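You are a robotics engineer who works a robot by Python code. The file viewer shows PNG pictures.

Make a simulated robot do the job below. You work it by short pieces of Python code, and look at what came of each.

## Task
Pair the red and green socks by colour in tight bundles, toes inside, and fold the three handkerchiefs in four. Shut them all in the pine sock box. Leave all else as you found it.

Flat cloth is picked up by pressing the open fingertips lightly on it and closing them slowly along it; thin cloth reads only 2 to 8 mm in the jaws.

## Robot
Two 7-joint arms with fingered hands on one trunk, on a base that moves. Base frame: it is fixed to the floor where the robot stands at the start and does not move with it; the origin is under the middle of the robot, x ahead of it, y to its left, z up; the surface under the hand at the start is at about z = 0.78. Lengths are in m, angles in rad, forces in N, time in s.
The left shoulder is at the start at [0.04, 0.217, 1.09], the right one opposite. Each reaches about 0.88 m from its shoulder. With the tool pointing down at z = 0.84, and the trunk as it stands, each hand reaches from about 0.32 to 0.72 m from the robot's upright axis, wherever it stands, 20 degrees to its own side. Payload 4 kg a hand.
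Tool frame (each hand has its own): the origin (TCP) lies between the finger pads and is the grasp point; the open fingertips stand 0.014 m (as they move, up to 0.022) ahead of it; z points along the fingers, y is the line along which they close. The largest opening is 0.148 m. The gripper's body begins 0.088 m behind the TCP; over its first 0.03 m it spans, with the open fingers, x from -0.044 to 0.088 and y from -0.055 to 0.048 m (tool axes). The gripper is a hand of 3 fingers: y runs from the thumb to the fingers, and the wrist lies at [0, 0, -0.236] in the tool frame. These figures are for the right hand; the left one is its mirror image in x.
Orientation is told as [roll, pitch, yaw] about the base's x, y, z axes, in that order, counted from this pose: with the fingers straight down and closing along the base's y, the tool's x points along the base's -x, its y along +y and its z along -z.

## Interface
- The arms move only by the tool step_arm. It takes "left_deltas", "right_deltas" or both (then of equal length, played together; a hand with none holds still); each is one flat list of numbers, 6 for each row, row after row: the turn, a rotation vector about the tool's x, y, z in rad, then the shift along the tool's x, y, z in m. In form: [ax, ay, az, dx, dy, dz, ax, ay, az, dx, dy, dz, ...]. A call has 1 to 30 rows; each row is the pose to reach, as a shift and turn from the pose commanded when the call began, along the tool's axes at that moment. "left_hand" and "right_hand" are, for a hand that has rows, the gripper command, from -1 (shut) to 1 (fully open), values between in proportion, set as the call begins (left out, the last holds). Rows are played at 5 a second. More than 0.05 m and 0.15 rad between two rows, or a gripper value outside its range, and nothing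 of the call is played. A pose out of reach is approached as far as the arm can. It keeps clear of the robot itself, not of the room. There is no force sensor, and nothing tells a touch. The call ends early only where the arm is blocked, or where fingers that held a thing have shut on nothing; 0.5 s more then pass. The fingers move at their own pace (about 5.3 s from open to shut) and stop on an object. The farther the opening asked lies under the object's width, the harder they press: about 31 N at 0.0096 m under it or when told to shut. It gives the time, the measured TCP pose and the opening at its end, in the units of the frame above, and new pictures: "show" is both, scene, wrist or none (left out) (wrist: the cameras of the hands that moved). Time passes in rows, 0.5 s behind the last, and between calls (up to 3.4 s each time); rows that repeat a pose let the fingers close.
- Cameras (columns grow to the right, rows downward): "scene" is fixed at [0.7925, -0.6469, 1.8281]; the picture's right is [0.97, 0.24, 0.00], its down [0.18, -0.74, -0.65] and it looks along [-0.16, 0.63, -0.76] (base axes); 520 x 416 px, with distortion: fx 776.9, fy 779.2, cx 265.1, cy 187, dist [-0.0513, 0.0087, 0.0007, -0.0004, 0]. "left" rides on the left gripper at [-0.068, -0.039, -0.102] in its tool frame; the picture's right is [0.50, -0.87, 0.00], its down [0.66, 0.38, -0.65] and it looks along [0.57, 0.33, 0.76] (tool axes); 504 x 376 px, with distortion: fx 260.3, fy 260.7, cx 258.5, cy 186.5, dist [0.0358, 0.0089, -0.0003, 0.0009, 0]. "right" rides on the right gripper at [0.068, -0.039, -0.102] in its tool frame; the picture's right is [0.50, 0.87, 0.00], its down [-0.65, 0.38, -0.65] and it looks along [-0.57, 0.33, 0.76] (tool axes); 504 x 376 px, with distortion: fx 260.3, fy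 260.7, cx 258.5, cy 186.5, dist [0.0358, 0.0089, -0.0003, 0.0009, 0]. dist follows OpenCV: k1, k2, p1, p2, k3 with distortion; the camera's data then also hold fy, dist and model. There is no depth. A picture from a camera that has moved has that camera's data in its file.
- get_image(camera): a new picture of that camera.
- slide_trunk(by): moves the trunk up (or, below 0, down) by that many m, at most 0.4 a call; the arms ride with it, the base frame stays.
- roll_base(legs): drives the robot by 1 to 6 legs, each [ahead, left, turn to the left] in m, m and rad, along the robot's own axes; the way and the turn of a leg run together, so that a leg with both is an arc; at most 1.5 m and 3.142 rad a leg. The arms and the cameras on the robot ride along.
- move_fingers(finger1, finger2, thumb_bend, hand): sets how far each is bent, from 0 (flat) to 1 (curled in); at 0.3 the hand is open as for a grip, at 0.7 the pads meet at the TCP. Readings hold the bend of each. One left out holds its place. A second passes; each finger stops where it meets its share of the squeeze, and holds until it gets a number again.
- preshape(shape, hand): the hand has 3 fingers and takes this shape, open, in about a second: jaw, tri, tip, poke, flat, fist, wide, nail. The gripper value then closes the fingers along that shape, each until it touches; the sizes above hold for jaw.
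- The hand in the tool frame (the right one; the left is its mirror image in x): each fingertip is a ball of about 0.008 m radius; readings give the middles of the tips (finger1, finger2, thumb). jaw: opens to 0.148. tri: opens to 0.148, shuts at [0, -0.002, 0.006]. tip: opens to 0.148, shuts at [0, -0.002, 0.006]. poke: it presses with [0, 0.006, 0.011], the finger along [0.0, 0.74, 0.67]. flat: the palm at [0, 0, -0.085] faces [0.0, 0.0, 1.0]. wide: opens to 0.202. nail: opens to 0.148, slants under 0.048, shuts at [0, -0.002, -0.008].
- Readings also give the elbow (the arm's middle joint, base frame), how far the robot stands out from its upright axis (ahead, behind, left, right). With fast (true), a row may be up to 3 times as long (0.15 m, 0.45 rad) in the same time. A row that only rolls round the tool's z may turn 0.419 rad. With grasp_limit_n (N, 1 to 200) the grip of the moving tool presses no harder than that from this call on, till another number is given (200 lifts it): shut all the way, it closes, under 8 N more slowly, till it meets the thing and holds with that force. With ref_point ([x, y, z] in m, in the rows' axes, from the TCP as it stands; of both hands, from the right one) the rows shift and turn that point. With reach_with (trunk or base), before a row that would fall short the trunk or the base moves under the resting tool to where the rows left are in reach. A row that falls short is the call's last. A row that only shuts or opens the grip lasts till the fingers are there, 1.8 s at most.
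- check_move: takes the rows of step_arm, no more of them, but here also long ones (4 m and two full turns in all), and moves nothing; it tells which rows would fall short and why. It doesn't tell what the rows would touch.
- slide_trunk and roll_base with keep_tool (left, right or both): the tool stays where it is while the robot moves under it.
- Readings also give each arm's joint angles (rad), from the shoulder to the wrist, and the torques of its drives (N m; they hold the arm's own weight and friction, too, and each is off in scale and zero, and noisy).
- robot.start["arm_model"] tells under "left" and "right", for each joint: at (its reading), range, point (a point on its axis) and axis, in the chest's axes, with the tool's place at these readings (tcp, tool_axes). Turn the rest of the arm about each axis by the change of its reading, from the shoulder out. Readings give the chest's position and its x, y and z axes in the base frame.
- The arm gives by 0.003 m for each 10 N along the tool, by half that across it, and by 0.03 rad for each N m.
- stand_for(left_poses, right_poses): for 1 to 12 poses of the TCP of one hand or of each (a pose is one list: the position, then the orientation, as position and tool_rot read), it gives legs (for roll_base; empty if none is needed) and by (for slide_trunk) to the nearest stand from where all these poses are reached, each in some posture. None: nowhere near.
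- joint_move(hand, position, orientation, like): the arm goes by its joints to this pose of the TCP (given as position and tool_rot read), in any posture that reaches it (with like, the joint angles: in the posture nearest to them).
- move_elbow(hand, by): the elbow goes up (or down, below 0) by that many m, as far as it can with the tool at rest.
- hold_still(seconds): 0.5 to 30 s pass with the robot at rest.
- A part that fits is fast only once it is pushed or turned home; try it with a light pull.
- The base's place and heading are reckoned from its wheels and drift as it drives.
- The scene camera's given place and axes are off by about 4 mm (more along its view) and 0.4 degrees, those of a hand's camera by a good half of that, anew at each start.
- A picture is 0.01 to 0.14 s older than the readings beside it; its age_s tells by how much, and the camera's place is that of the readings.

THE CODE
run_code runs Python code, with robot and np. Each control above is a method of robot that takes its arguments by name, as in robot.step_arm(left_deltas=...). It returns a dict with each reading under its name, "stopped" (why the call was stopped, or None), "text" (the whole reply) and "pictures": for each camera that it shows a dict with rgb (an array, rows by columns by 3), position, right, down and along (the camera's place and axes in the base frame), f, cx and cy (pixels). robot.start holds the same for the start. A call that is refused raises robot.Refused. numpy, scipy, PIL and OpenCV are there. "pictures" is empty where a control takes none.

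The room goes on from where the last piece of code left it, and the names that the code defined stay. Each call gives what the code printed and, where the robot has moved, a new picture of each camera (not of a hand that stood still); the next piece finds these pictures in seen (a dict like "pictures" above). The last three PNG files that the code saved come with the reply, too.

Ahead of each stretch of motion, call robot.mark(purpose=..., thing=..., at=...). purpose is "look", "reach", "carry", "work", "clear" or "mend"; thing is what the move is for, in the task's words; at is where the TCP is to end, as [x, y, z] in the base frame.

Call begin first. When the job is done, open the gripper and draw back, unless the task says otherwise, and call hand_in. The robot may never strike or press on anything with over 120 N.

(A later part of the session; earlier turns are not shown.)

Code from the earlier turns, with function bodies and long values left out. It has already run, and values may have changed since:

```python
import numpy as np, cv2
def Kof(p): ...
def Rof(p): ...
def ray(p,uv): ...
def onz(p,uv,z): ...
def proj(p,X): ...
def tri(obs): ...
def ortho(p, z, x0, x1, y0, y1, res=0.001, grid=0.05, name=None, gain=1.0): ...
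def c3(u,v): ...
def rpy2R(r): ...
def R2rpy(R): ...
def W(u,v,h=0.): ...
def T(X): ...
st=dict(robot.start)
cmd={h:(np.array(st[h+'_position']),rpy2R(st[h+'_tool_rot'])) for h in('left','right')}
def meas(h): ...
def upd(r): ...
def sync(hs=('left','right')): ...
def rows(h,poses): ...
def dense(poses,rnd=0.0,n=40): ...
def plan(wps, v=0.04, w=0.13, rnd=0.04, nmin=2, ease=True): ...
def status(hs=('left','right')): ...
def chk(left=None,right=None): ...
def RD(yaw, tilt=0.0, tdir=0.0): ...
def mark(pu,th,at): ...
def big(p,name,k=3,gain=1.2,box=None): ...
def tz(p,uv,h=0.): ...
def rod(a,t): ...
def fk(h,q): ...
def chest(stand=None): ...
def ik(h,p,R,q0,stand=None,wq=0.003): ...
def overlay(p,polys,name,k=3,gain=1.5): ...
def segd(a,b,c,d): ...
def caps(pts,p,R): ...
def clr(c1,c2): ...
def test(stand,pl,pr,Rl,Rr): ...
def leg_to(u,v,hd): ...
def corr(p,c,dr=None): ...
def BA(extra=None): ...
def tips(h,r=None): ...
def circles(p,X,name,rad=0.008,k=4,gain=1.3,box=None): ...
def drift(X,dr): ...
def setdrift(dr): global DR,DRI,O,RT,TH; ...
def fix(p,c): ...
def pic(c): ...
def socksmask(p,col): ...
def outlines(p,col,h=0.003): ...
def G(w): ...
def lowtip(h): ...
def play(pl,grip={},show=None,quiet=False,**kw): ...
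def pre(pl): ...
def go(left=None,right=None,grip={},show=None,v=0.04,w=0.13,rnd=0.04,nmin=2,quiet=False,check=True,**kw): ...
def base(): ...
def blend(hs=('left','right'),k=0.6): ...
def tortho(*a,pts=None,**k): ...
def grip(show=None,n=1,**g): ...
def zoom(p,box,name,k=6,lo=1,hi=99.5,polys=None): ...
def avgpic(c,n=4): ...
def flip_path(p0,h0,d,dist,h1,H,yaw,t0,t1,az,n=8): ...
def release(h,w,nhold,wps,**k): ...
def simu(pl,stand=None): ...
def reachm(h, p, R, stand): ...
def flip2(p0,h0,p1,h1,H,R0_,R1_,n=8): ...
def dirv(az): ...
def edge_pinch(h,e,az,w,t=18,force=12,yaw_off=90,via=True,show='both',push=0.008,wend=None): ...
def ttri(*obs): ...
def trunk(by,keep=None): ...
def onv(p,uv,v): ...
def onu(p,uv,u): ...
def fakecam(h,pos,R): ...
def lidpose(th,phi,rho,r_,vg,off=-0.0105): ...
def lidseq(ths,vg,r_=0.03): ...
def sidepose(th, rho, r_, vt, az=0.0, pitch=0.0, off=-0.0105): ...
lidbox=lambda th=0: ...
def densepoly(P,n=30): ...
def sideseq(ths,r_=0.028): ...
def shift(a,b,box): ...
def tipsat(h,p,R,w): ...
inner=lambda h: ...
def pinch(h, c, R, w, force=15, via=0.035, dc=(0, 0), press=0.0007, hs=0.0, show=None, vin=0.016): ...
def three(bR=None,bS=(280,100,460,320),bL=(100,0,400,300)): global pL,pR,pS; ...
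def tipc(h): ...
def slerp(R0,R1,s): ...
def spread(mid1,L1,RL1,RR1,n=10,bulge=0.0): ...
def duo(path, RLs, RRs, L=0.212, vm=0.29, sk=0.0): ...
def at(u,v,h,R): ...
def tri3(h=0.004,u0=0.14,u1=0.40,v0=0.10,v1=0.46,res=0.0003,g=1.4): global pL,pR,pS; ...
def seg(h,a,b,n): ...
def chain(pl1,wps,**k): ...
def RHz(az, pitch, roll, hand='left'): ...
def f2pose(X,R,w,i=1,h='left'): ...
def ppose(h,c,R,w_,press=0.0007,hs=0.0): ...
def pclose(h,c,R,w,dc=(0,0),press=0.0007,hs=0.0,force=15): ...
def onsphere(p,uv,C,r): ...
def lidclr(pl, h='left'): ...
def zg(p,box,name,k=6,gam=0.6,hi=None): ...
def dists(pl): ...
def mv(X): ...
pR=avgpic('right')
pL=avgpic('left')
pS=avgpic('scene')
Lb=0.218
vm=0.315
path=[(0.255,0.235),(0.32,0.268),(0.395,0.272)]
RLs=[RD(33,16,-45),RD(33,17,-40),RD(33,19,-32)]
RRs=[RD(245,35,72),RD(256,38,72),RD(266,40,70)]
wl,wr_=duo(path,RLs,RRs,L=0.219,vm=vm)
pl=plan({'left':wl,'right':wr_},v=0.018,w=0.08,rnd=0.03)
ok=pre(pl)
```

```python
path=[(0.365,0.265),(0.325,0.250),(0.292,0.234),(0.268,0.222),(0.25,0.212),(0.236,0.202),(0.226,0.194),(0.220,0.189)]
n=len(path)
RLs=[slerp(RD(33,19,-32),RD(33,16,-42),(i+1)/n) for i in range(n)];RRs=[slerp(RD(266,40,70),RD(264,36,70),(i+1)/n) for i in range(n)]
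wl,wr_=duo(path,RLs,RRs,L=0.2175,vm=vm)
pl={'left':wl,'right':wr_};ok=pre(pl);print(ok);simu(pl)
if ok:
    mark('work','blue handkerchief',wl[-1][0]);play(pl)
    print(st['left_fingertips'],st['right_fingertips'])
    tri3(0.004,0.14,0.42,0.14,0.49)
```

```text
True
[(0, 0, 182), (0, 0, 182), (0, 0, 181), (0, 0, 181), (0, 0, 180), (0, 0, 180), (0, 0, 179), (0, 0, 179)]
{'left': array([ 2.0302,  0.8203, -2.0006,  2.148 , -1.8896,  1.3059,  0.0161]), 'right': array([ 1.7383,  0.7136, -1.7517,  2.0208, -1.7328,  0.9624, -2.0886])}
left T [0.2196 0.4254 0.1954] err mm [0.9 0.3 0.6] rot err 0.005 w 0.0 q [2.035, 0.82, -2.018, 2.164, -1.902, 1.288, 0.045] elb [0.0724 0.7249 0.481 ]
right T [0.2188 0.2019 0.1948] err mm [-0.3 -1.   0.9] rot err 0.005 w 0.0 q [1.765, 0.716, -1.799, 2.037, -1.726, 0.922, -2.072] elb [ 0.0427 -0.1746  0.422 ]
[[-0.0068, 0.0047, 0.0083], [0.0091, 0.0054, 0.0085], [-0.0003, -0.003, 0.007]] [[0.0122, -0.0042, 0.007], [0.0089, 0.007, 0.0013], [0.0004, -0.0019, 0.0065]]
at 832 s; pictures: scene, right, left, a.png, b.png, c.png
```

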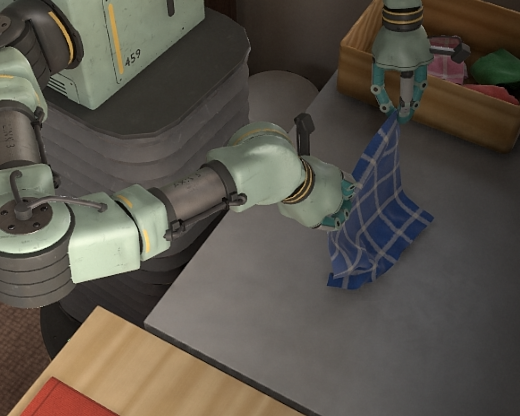

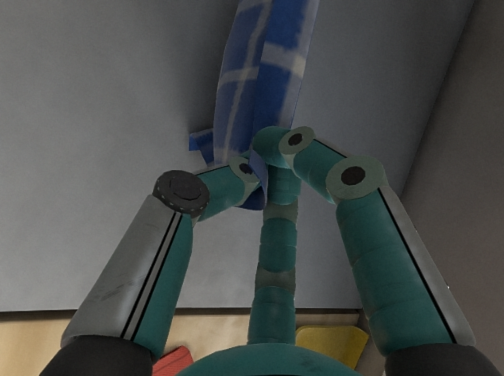

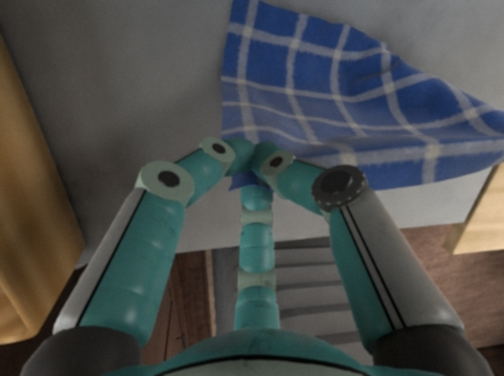

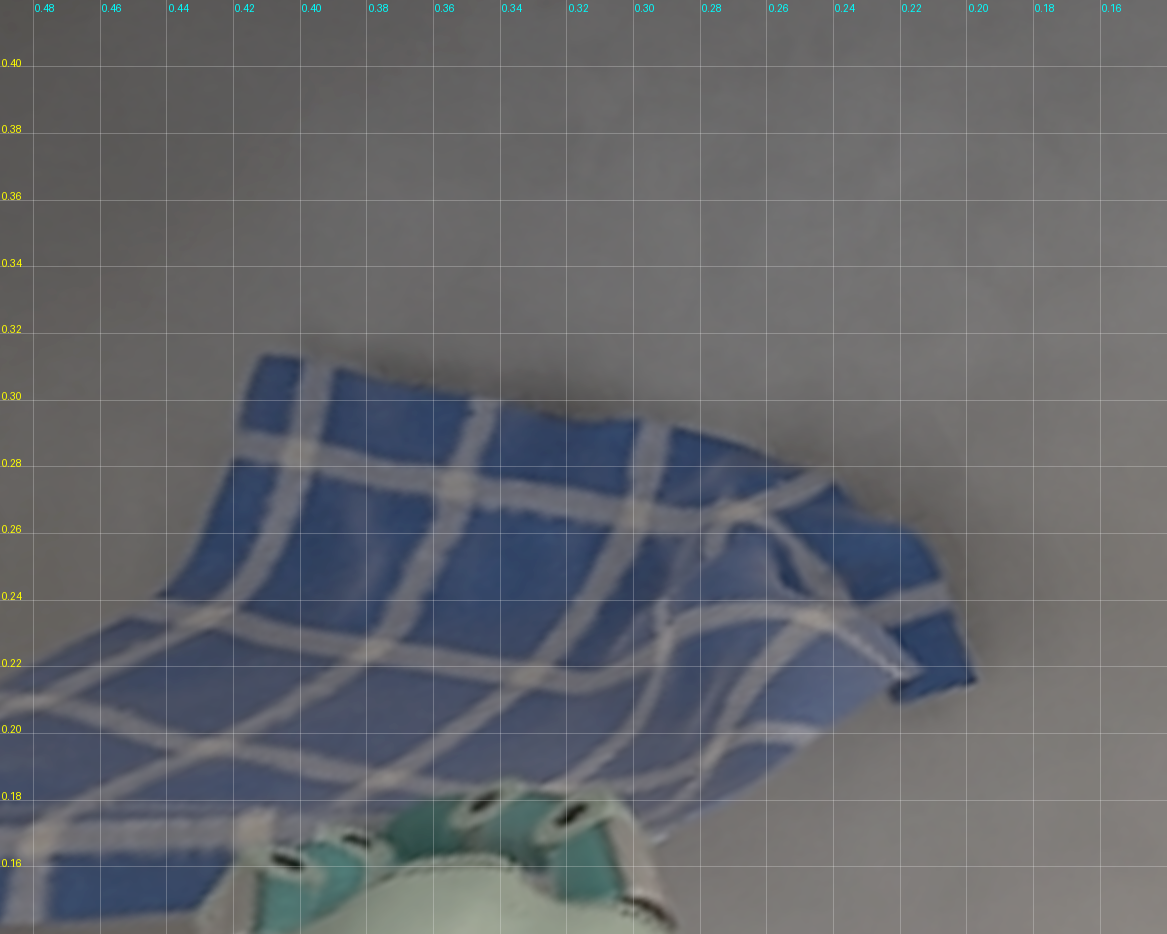

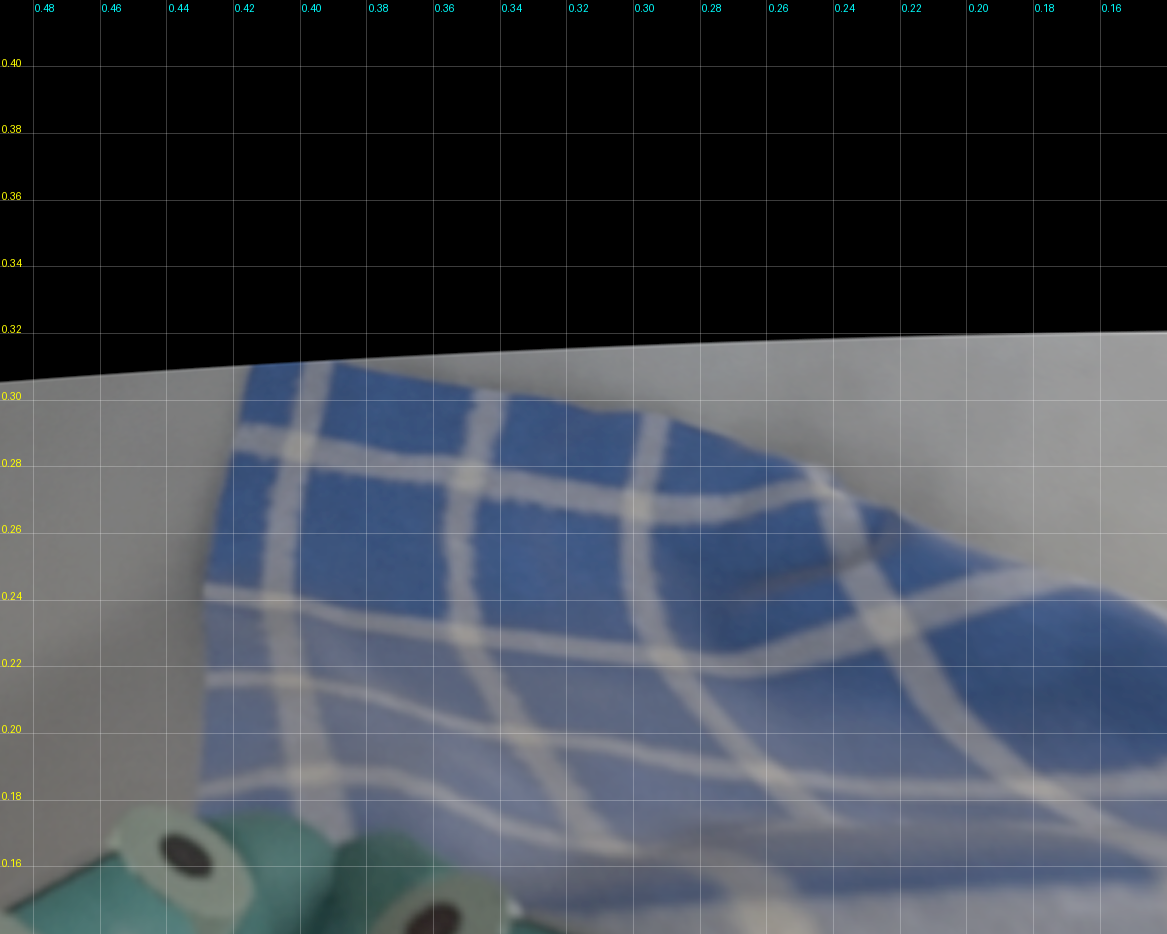

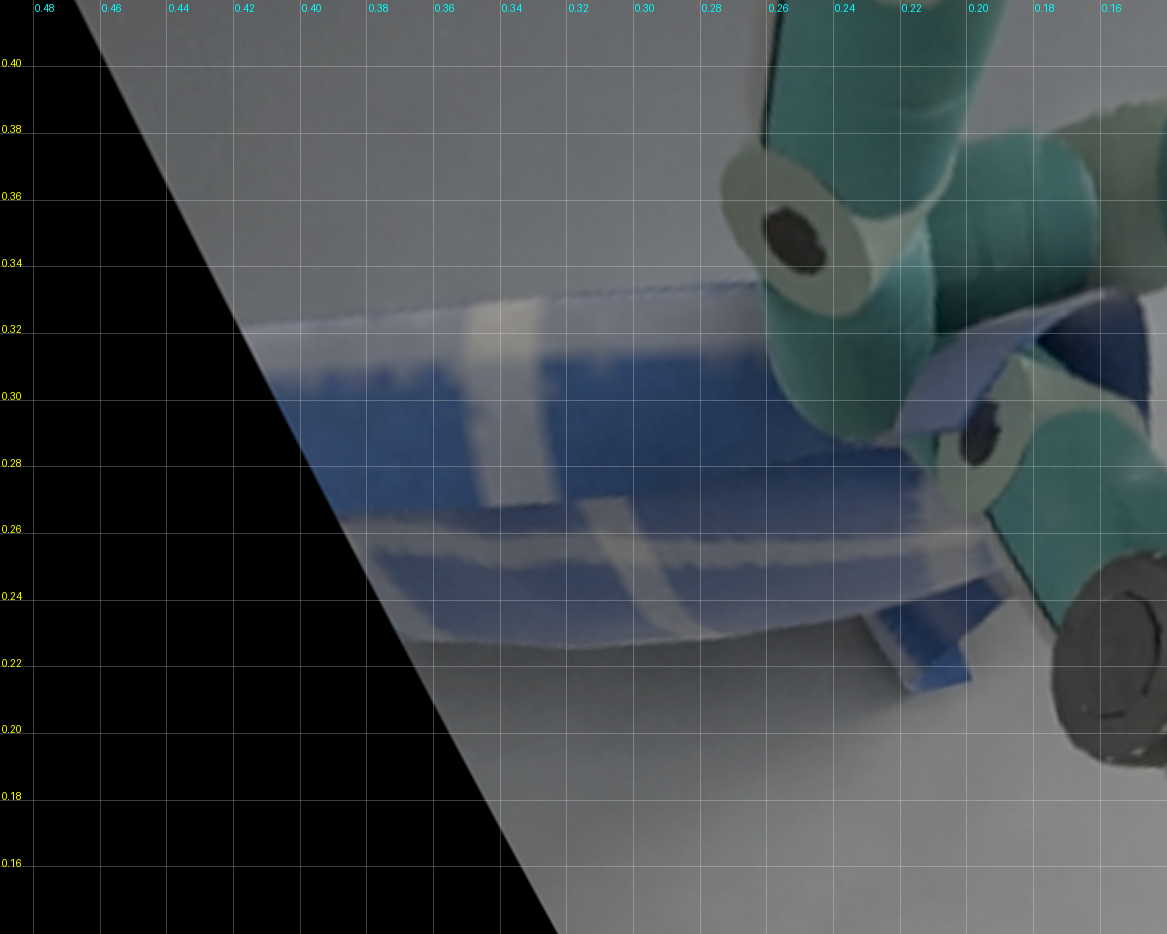

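```python
Rl=cmd['left'][1];Rr=RD(268,36,70)
wl=[at(0.212,0.424,0.196,Rl),at(0.203,0.423,0.20,Rl)]
wr_=[at(0.207,0.209,0.222,Rr),at(0.195,0.2105,0.241,Rr)]
pl=plan({'left':wl,'right':wr_},v=0.012,w=0.08,rnd=0.01);ok=pre(pl);print(ok,dists(pl))
if ok:
    mark('mend','blue handkerchief',wr_[-1][0]);play(pl)
    pS=avgpic('scene');pL=avgpic('left');pR=avgpic('right')
    tortho(pS,0.004,0.14,0.36,0.14,0.46,0.0003,0.02,'a.png',1.4);zoom(pR,(130,60,330,260),'b.png',k=4);zoom(pL,(200,0,504,220),'c.png',k=3)
```

```text
True [0.217, 0.217, 0.217, 0.217, 0.216, 0.216, 0.217]
left T [0.2022 0.4247 0.2062] err mm [0.6 0.4 0.4] rot err 0.004 w 0.0 q [2.065, 0.834, -2.004, 2.224, -1.899, 1.314, 0.079] elb [0.066  0.7293 0.487 ]
right T [0.1936 0.2066 0.2464] err mm [-0.3 -0.5  0.5] rot err 0.001 w 0.0 q [1.868, 0.737, -1.744, 2.117, -1.677, 0.997, -2.086] elb [ 0.0308 -0.1801  0.452 ]
at 835 s; pictures: scene, right, left, a.png, b.png, c.png
```

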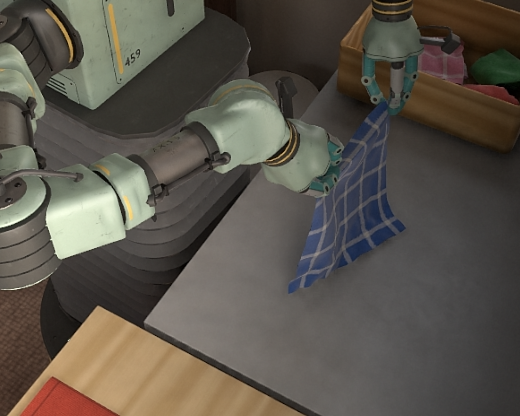

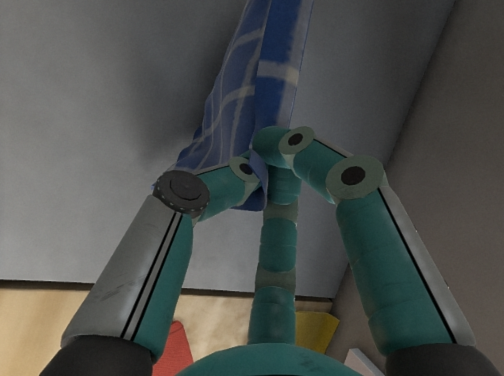

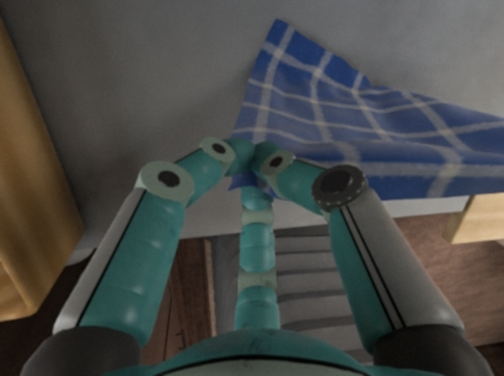

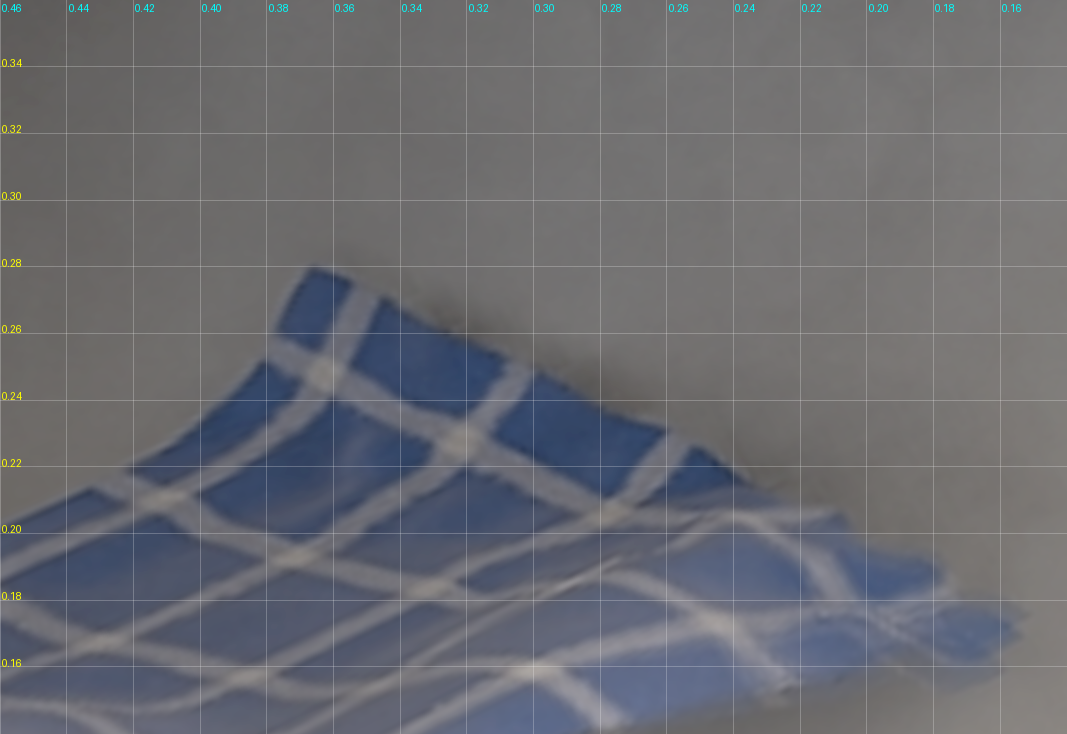

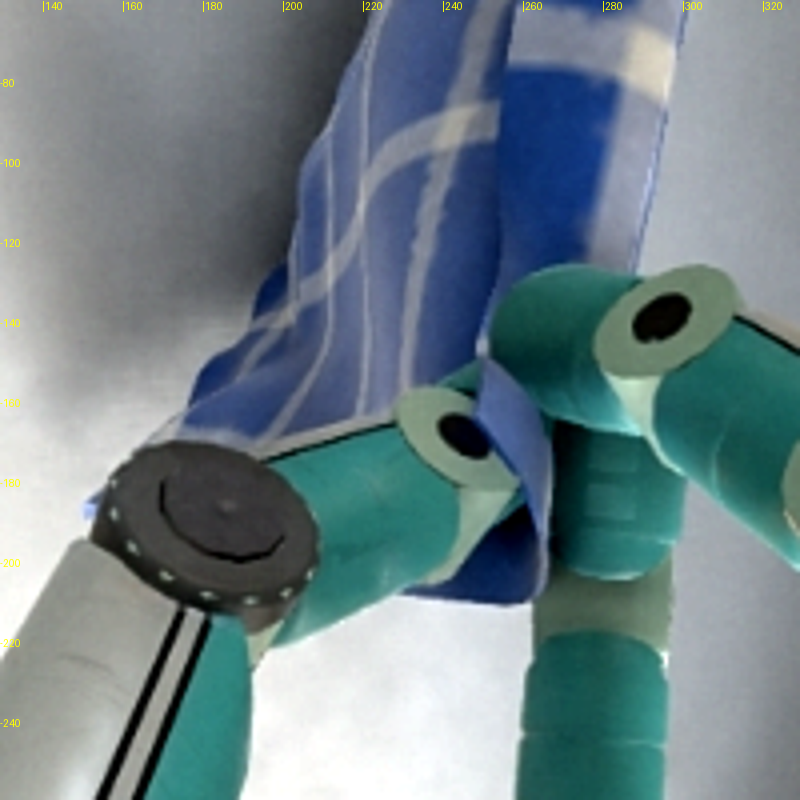

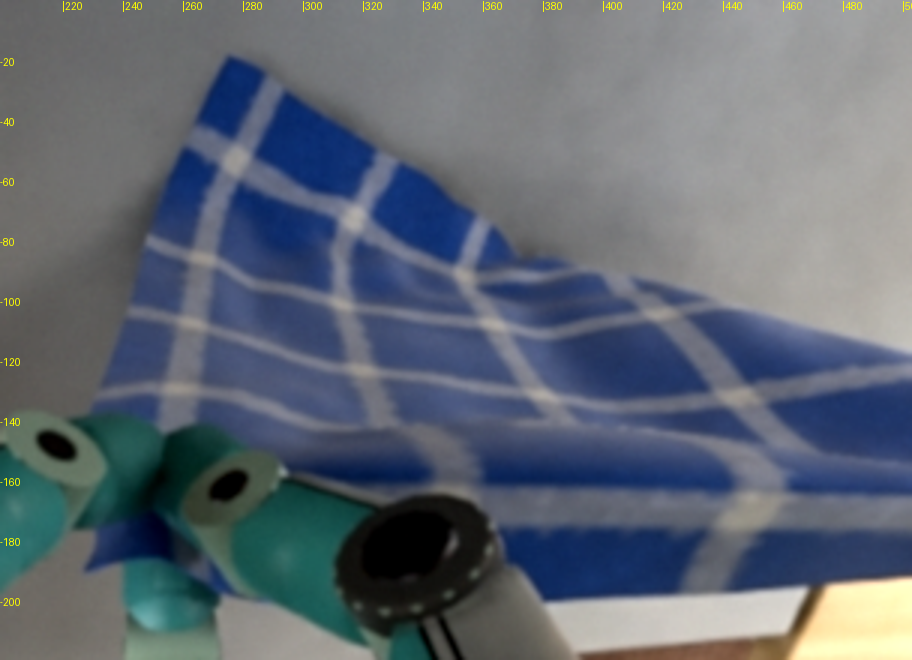

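```python
RLa2=RD(33,16,-120);RRa2=RD(262,36,82)
wl,wr_=duo([(0.175,0.268)],RLa2,RRa2,L=0.2175,vm=vm)
pl=plan({'left':wl,'right':wr_},v=0.012,w=0.06,rnd=0.01);ok=pre(pl);print(ok,dists(pl));simu(pl)
if ok:
    mark('mend','blue handkerchief',wl[-1][0]);play(pl)
    print(st['left_fingertips'],st['right_fingertips'])
    three(bR=(100,0,420,280),bS=(250,60,440,330),bL=(150,0,504,260))
```

```text
True [0.216, 0.216, 0.216, 0.216, 0.216, 0.216, 0.217, 0.217, 0.217]
[(0, 0, 175), (0, 0, 176), (0, 0, 178), (0, 0, 179), (0, 0, 181), (0, 0, 183), (0, 0, 185), (0, 0, 187), (0, 0, 187)]
{'left': array([ 2.1281,  0.8045, -1.9242,  1.9277, -1.4385,  1.6089, -0.3844]), 'right': array([ 1.8857,  0.7455, -1.6802,  2.0383, -1.4524,  1.1181, -2.1629])}
left T [0.1762 0.4249 0.2741] err mm [ 0.3 -0.3  0.3] rot err 0.003 w 0.0 q [2.14, 0.808, -1.939, 1.955, -1.435, 1.583, -0.358] elb [0.0618 0.7219 0.51  ]
right T [0.1744 0.202  0.2737] err mm [-0.3 -0.7  0.8] rot err 0.004 w 0.0 q [1.887, 0.754, -1.681, 2.063, -1.47, 1.112, -2.142] elb [ 0.0246 -0.184   0.458 ]
[[-0.0068, 0.0047, 0.0083], [0.0089, 0.005, 0.0066], [-0.0003, -0.003, 0.007]] [[0.0122, -0.0042, 0.007], [0.0089, 0.007, 0.0013], [0.0004, -0.0019, 0.0065]]
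at 839 s; pictures: scene, right, left, a.png, b.png, c.png
```

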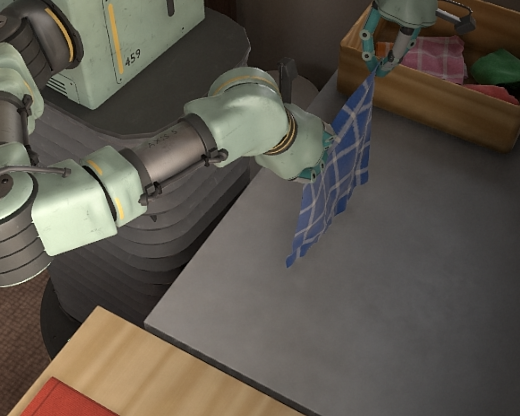

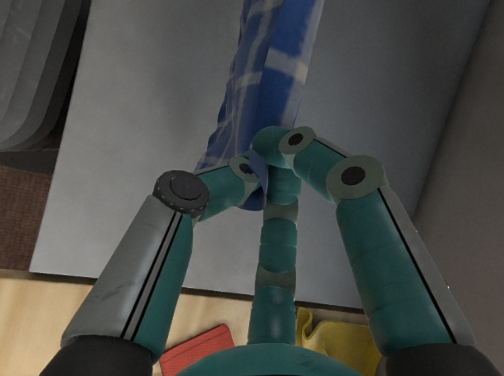

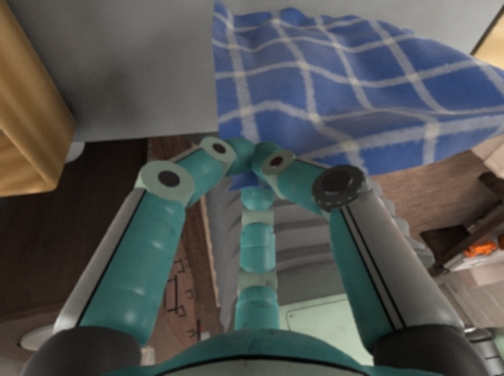

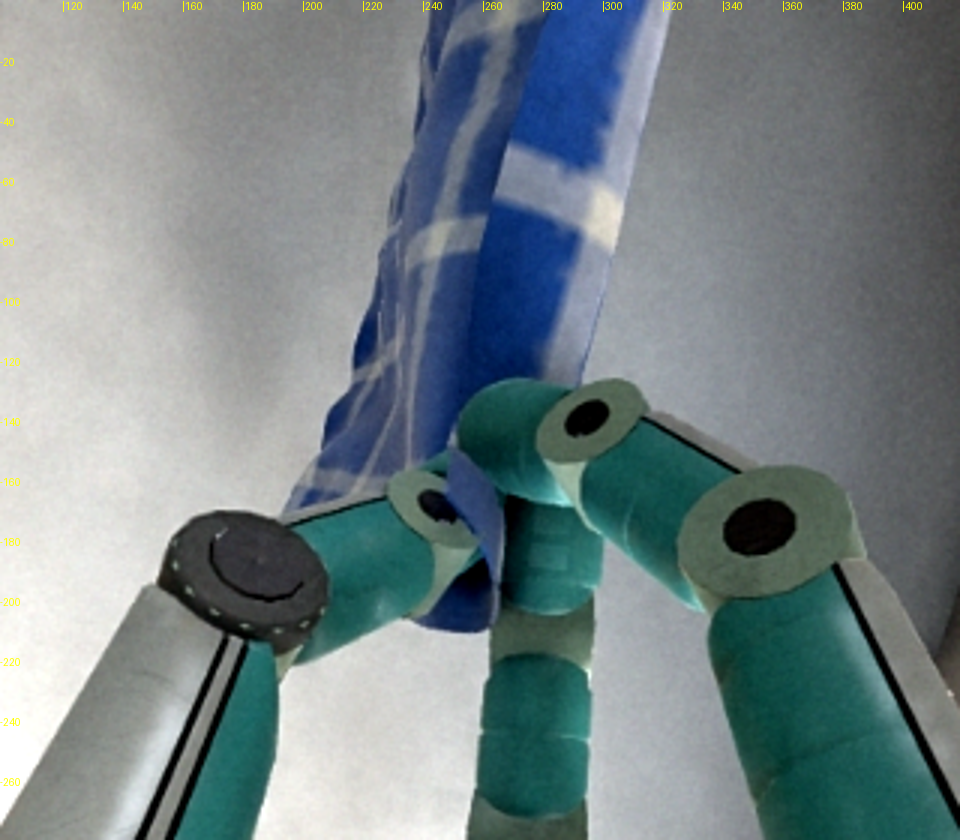

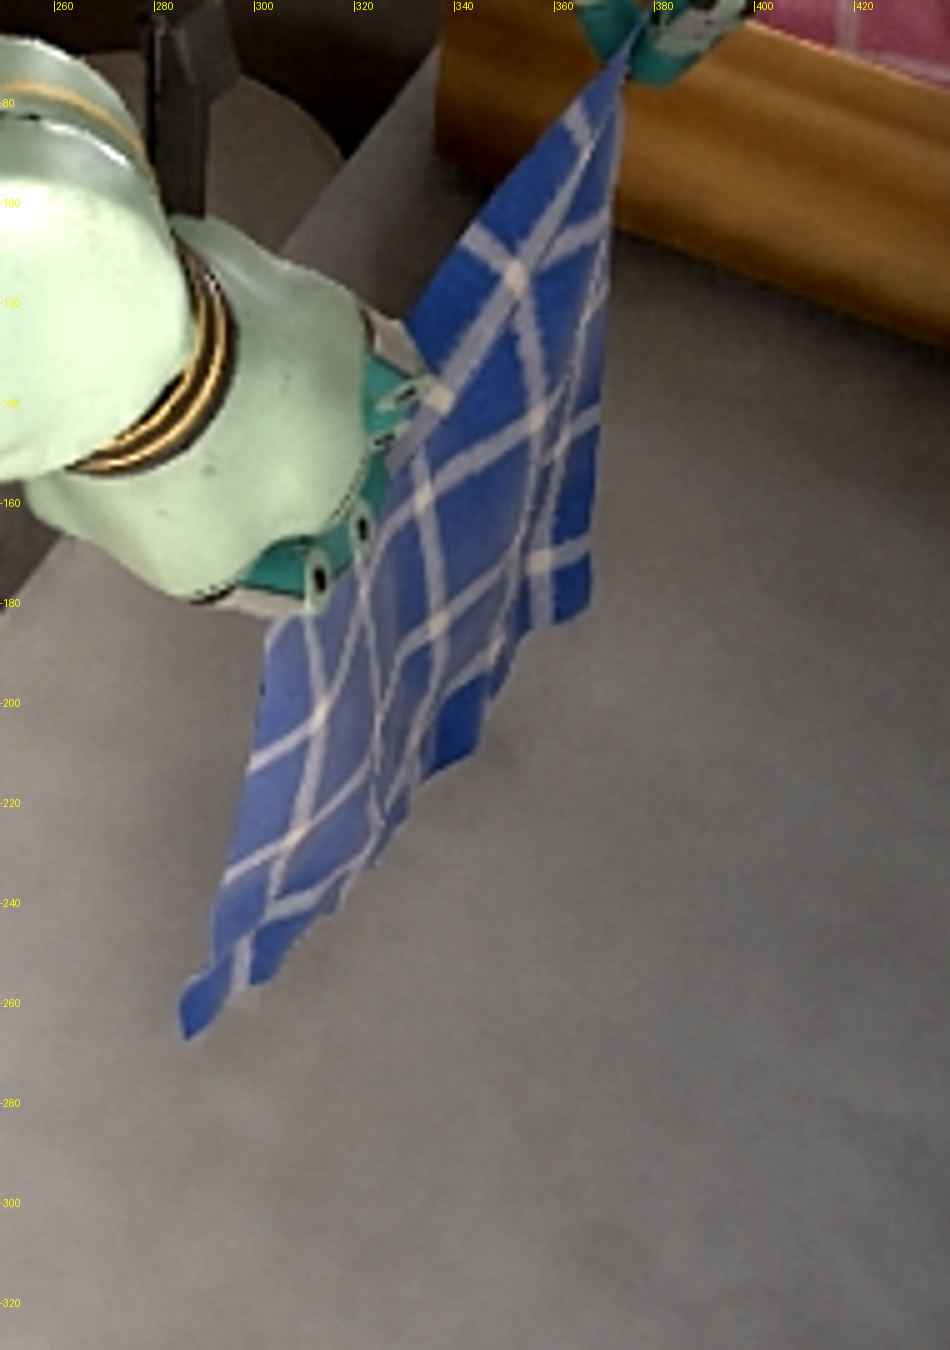

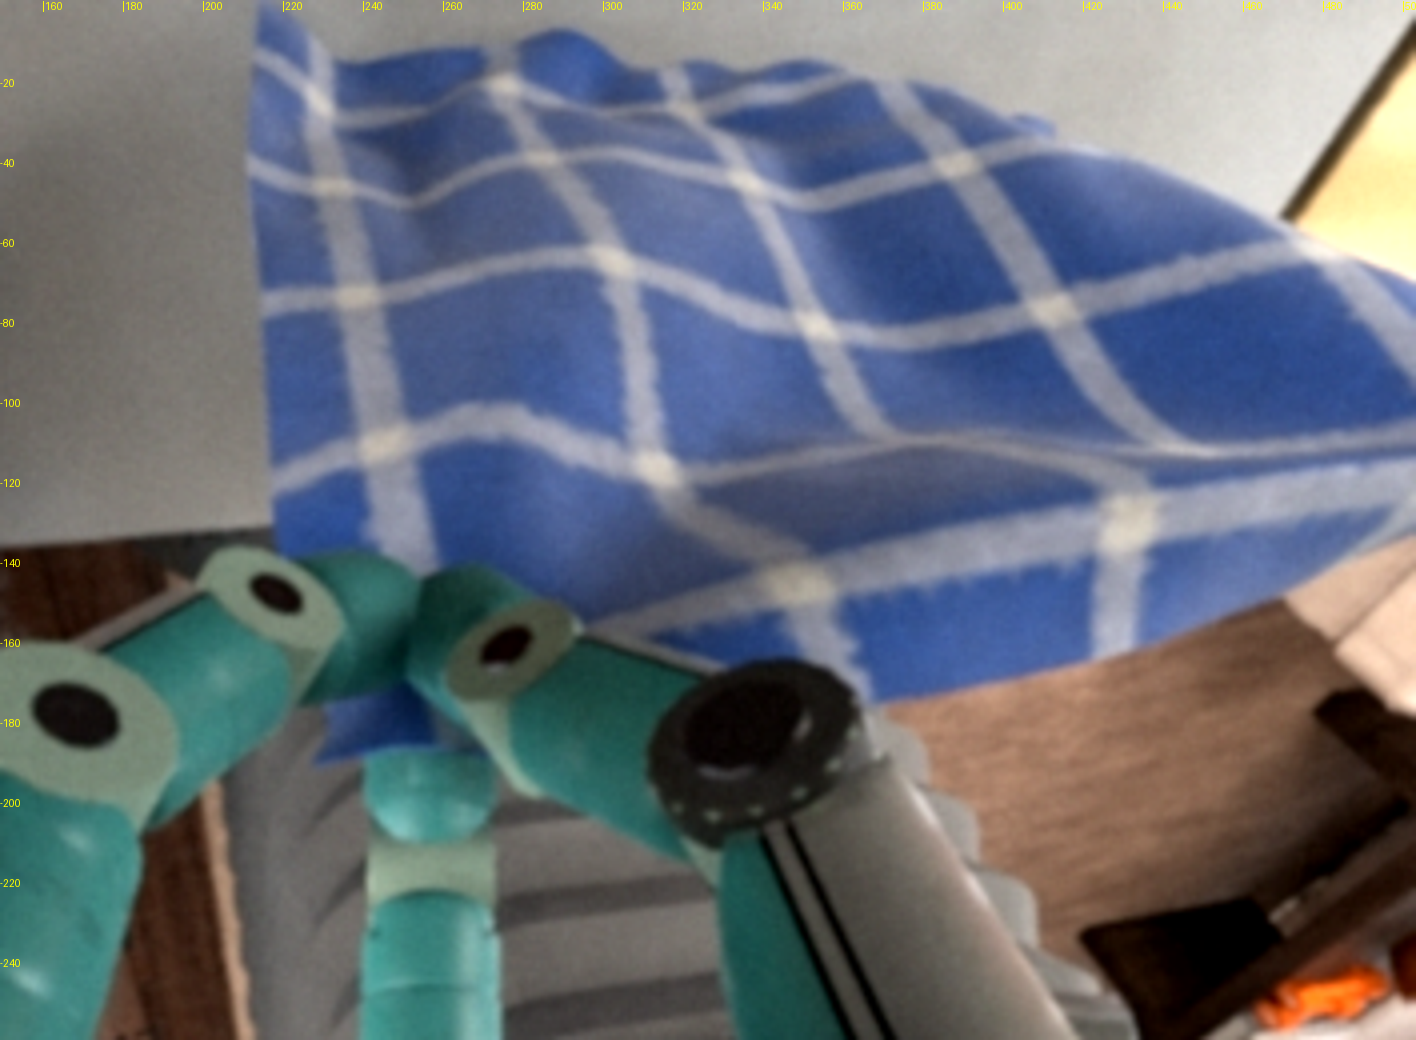

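```python
ttri((pS,(367,180)),(pL,(214,-1)))
ttri((pS,(356.5,172)),(pL,(229,25)))
ttri((pS,(344,209)),(pL,(290,7)))
ttri((pS,(287,267)),(pL,(412,30)))
ttri((pS,(347,191)),(pL,(275,20)))
ttri((pS,(367,168)),(pL,(213,13)))
ttri((pS,(369,142)),(pL,(211,40)))
```

```text
[0.1855 0.4146 0.0245] [array([0.7, 0.4]), array([0.2, 1.8])]
[0.1687 0.4027 0.0475] [array([0.8, 0.6]), array([0.1, 1.9])]
[0.181  0.3308 0.0313] [array([0.8, 0.5]), array([-0.1,  1.8])]
[0.1593 0.1703 0.0463] [array([1.1, 0.8]), array([-0.6,  2. ])]
[0.1743 0.353  0.051 ] [array([0.9, 0.6]), array([-0.1,  2.1])]
[0.1804 0.4191 0.0489] [array([0.5, 0.3]), array([0.1, 1.3])]
[0.1746 0.4277 0.1024] [array([0.7, 0.5]), array([0.1, 1.8])]
at 839 s; pictures: none, as the robot has not moved
```

```python
path=[(0.178,0.268,0.010),(0.196,0.266,0.022),(0.238,0.255,0.029),(0.280,0.235,0.030),(0.305,0.214,0.027),(0.320,0.198,0.024),(0.327,0.190,0.022)]
n=len(path)
RLs=[slerp(RLa2,RD(33,15,-95),(i+1)/n) for i in range(n)];RRs=[slerp(RRa2,RD(258,36,78),(i+1)/n) for i in range(n)]
wl=[at(u,vm+0.108,h,R) for (u,h,d),R in zip(path,RLs)]
wr_=[at(u,vm-0.108,h-d,R) for (u,h,d),R in zip(path,RRs)]
pl={'left':wl,'right':wr_};ok=pre(pl);print(ok,dists(pl));simu(pl)
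if ok:
    mark('work','blue handkerchief',wl[-1][0]);play(pl)
    print(st['left_fingertips'],st['right_fingertips'])
    tri3(0.004,0.14,0.42,0.14,0.49)
```

```text
True [0.216, 0.217, 0.218, 0.218, 0.218, 0.217, 0.217]
[(0, 0, 187), (0, 0, 188), (0, 0, 189), (0, 0, 189), (0, 0, 189), (0, 0, 189), (0, 0, 189)]
{'left': array([ 1.8982,  0.6265, -1.9833,  1.4266, -1.4886,  1.4651, -0.6676]), 'right': array([ 1.6401,  0.516 , -1.7202,  1.4374, -1.4165,  1.1019, -2.5416])}
left T [0.328  0.4252 0.1963] err mm [1.  0.3 0.5] rot err 0.003 w 0.0 q [1.908, 0.634, -1.995, 1.454, -1.487, 1.449, -0.648] elb [0.1192 0.6665 0.462 ]
right T [0.3265 0.2036 0.1737] err mm [ 0.2 -0.   0.8] rot err 0.008 w 0.0 q [1.648, 0.531, -1.733, 1.473, -1.421, 1.072, -2.517] elb [ 0.0863 -0.1196  0.392 ]
[[-0.0068, 0.0047, 0.0083], [0.0089, 0.005, 0.0066], [-0.0003, -0.003, 0.007]] [[0.0122, -0.0042, 0.007], [0.0089, 0.007, 0.0013], [0.0004, -0.0019, 0.0065]]
at 841 s; pictures: scene, right, left, a.png, b.png, c.png
```

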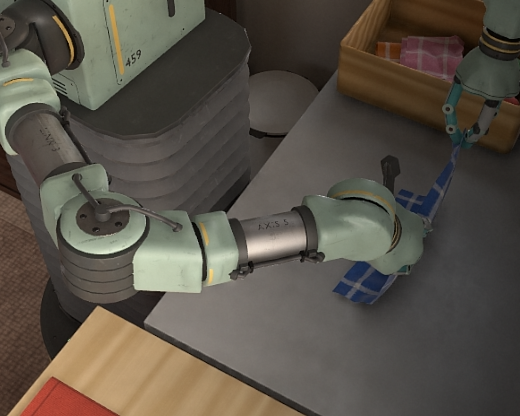

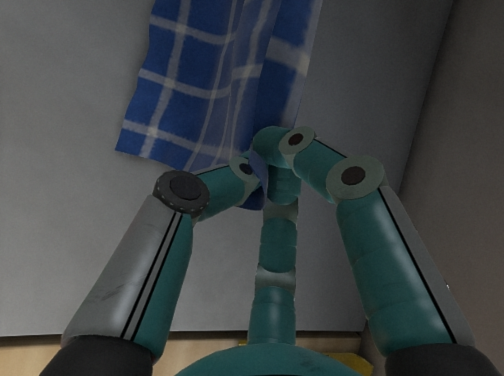

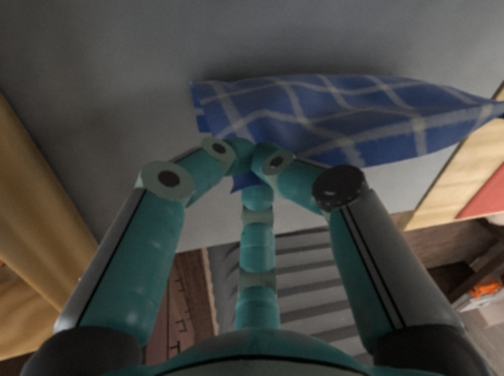

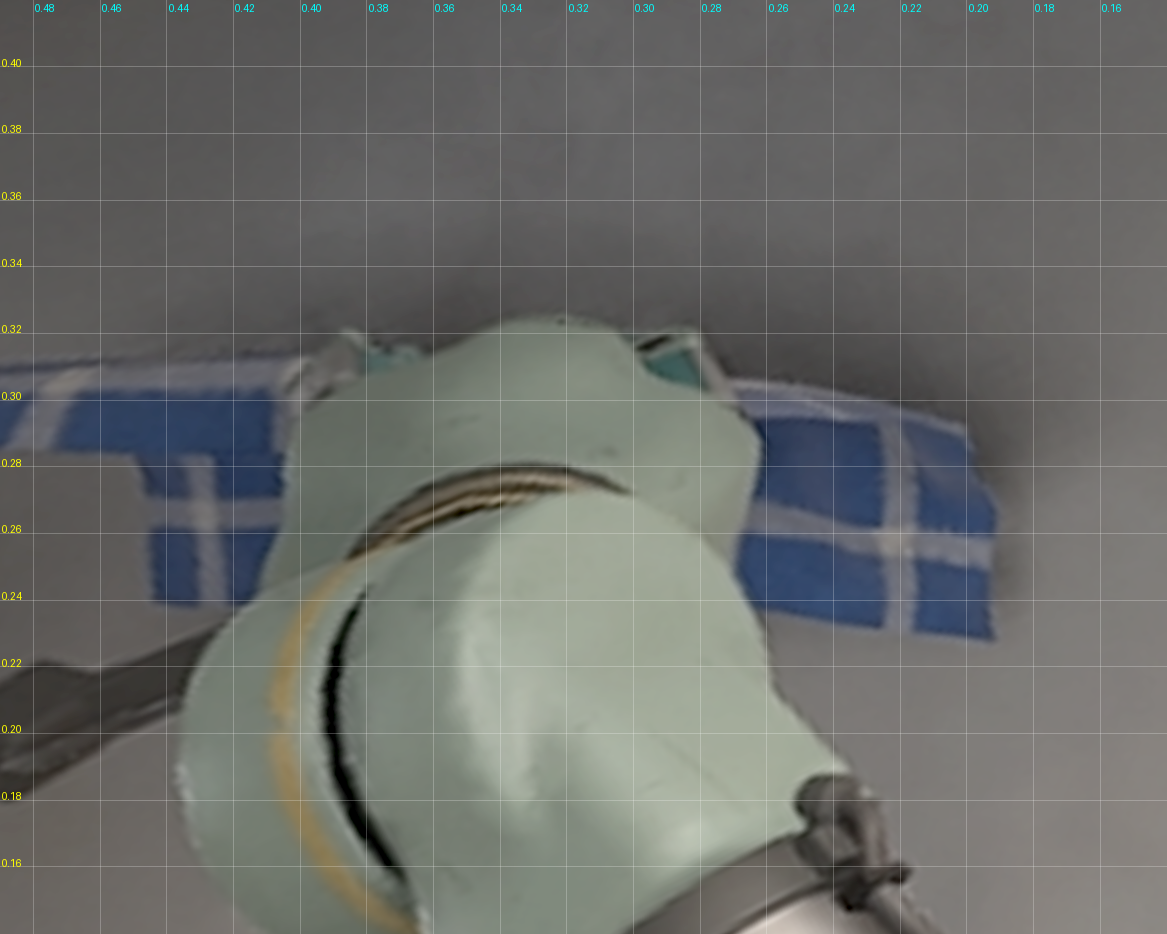

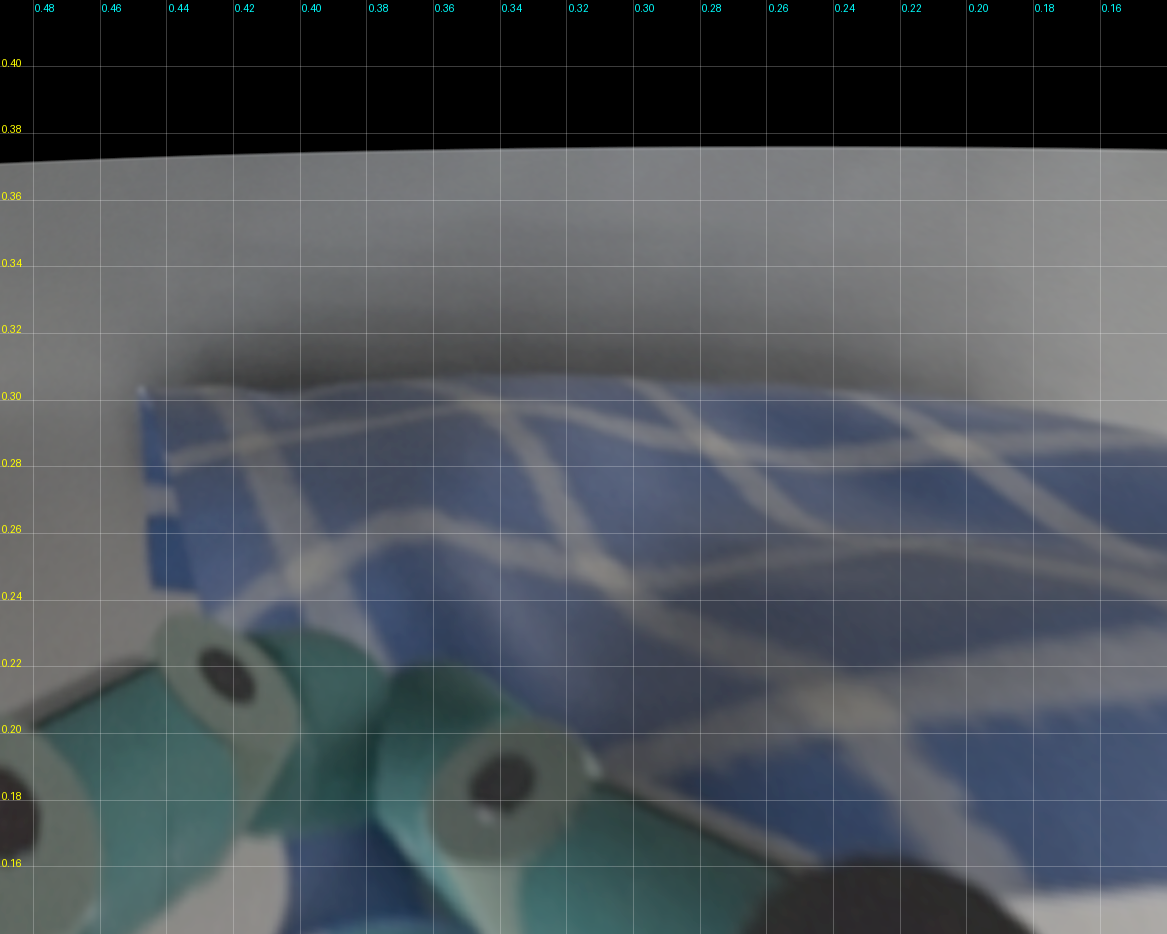

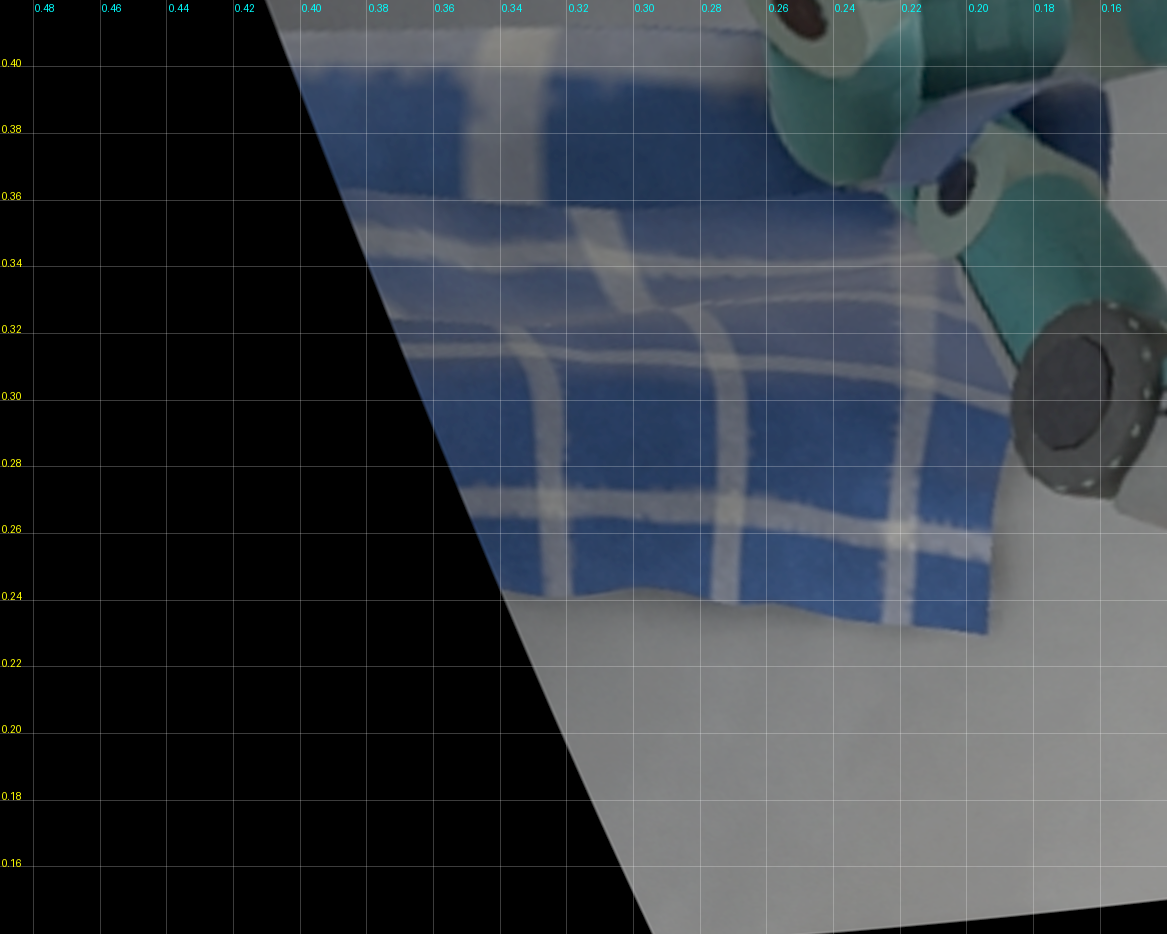

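```python
PL=[(0.367,0.155,0.425),(0.403,0.116,0.427),(0.367,0.106,0.428),(0.323,0.076,0.428),(0.293,0.042,0.428),(0.259,0.020,0.428)]
PR=[(0.36,0.135,0.209),(0.391,0.098,0.211),(0.357,0.091,0.211),(0.319,0.066,0.211),(0.291,0.039,0.211),(0.265,0.021,0.211)]
RLs=[RD(33,15,-75),RD(33,17,-50),RD(33,19,-38),RD(33,21,-30),RD(33,22,-27),RD(33,23,-25)]
RRs=[RD(259,36,72),RD(260,36,66),RD(262,36,60),RD(264,36,55),RD(266,36,52),RD(268,36,50)]
wl=[at(u,v,h,R) for (u,h,v),R in zip(PL,RLs)];wr_=[at(u,v,h,R) for (u,h,v),R in zip(PR,RRs)]
pl=plan({'left':wl,'right':wr_},v=0.016,w=0.08,rnd=0.012);ok=pre(pl);print(ok,len(pl['left']),dists(pl));simu(pl);lidclr(pl)
if ok:
    mark('work','blue handkerchief',wl[-1][0]);play(pl)
    print(st['left_fingertips'],st['right_fingertips'],lowtip('left'),lowtip('right'))
    tri3(0.006,0.18,0.42,0.14,0.49)
```

```text
True 20 [0.217, 0.217, 0.217, 0.217, 0.217, 0.217, 0.217, 0.217, 0.217, 0.218, 0.218, 0.217, 0.217, 0.217, 0.217, 0.217, 0.217, 0.217, 0.217, 0.217]
[(0, 0, 188), (0, 0, 188), (0, 0, 187), (0, 0, 187), (0, 0, 185), (0, 0, 184), (0, 0, 183), (0, 0, 180), (0, 0, 178), (0, 0, 177), (0, 0, 175), (0, 0, 174), (0, 0, 172), (0, 0, 171), (0, 0, 170), (0, 0, 169), (0, 0, 168), (0, 0, 167), (0, 0, 167), (0, 0, 166)]
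{'left': array([ 1.6302,  0.762 , -2.1177,  2.0624, -2.4983,  1.0775,  0.3627]), 'right': array([ 1.4262,  0.5861, -1.8913,  1.8859, -2.4078,  0.7922, -1.804 ])}
[(105, 176, 0), (102, 171, 0), (98, 164, 0), (94, 157, 0), (92, 150, 0), (91, 144, 0), (90, 138, 0), (95, 132, 0), (107, 131, 0), (116, 129, 0), (122, 126, 0), (128, 124, 0), (134, 122, 0), (139, 119, 0), (144, 117, 0), (149, 116, 0), (156, 114, 0), (165, 113, 0), (171, 112, 0), (175, 111, 0)]
[ 1.63  0.76 -2.12  2.06 -2.5   1.08  0.36]
left T [0.2574 0.4295 0.0259] err mm [0.7 0.3 0.4] rot err 0.003 w 0.0 q [1.642, 0.756, -2.147, 2.07, -2.512, 1.061, 0.396] elb [0.108  0.7059 0.375 ]
right T [0.2628 0.2081 0.0268] err mm [-0.  -0.2  0.9] rot err 0.003 w 0.0 q [1.452, 0.581, -1.937, 1.897, -2.429, 0.761, -1.749] elb [ 0.0725 -0.137   0.322 ]
[[-0.0068, 0.0047, 0.0083], [0.0086, 0.0049, 0.0084], [-0.0003, -0.003, 0.007]] [[0.0122, -0.0042, 0.007], [0.0096, 0.0065, 0.0008], [0.0, -0.001, 0.0059]] [0.0101 0.0068 0.0125] [0.0173 0.025  0.0137]
at 845 s; pictures: scene, right, left, a.png, b.png, c.png
```

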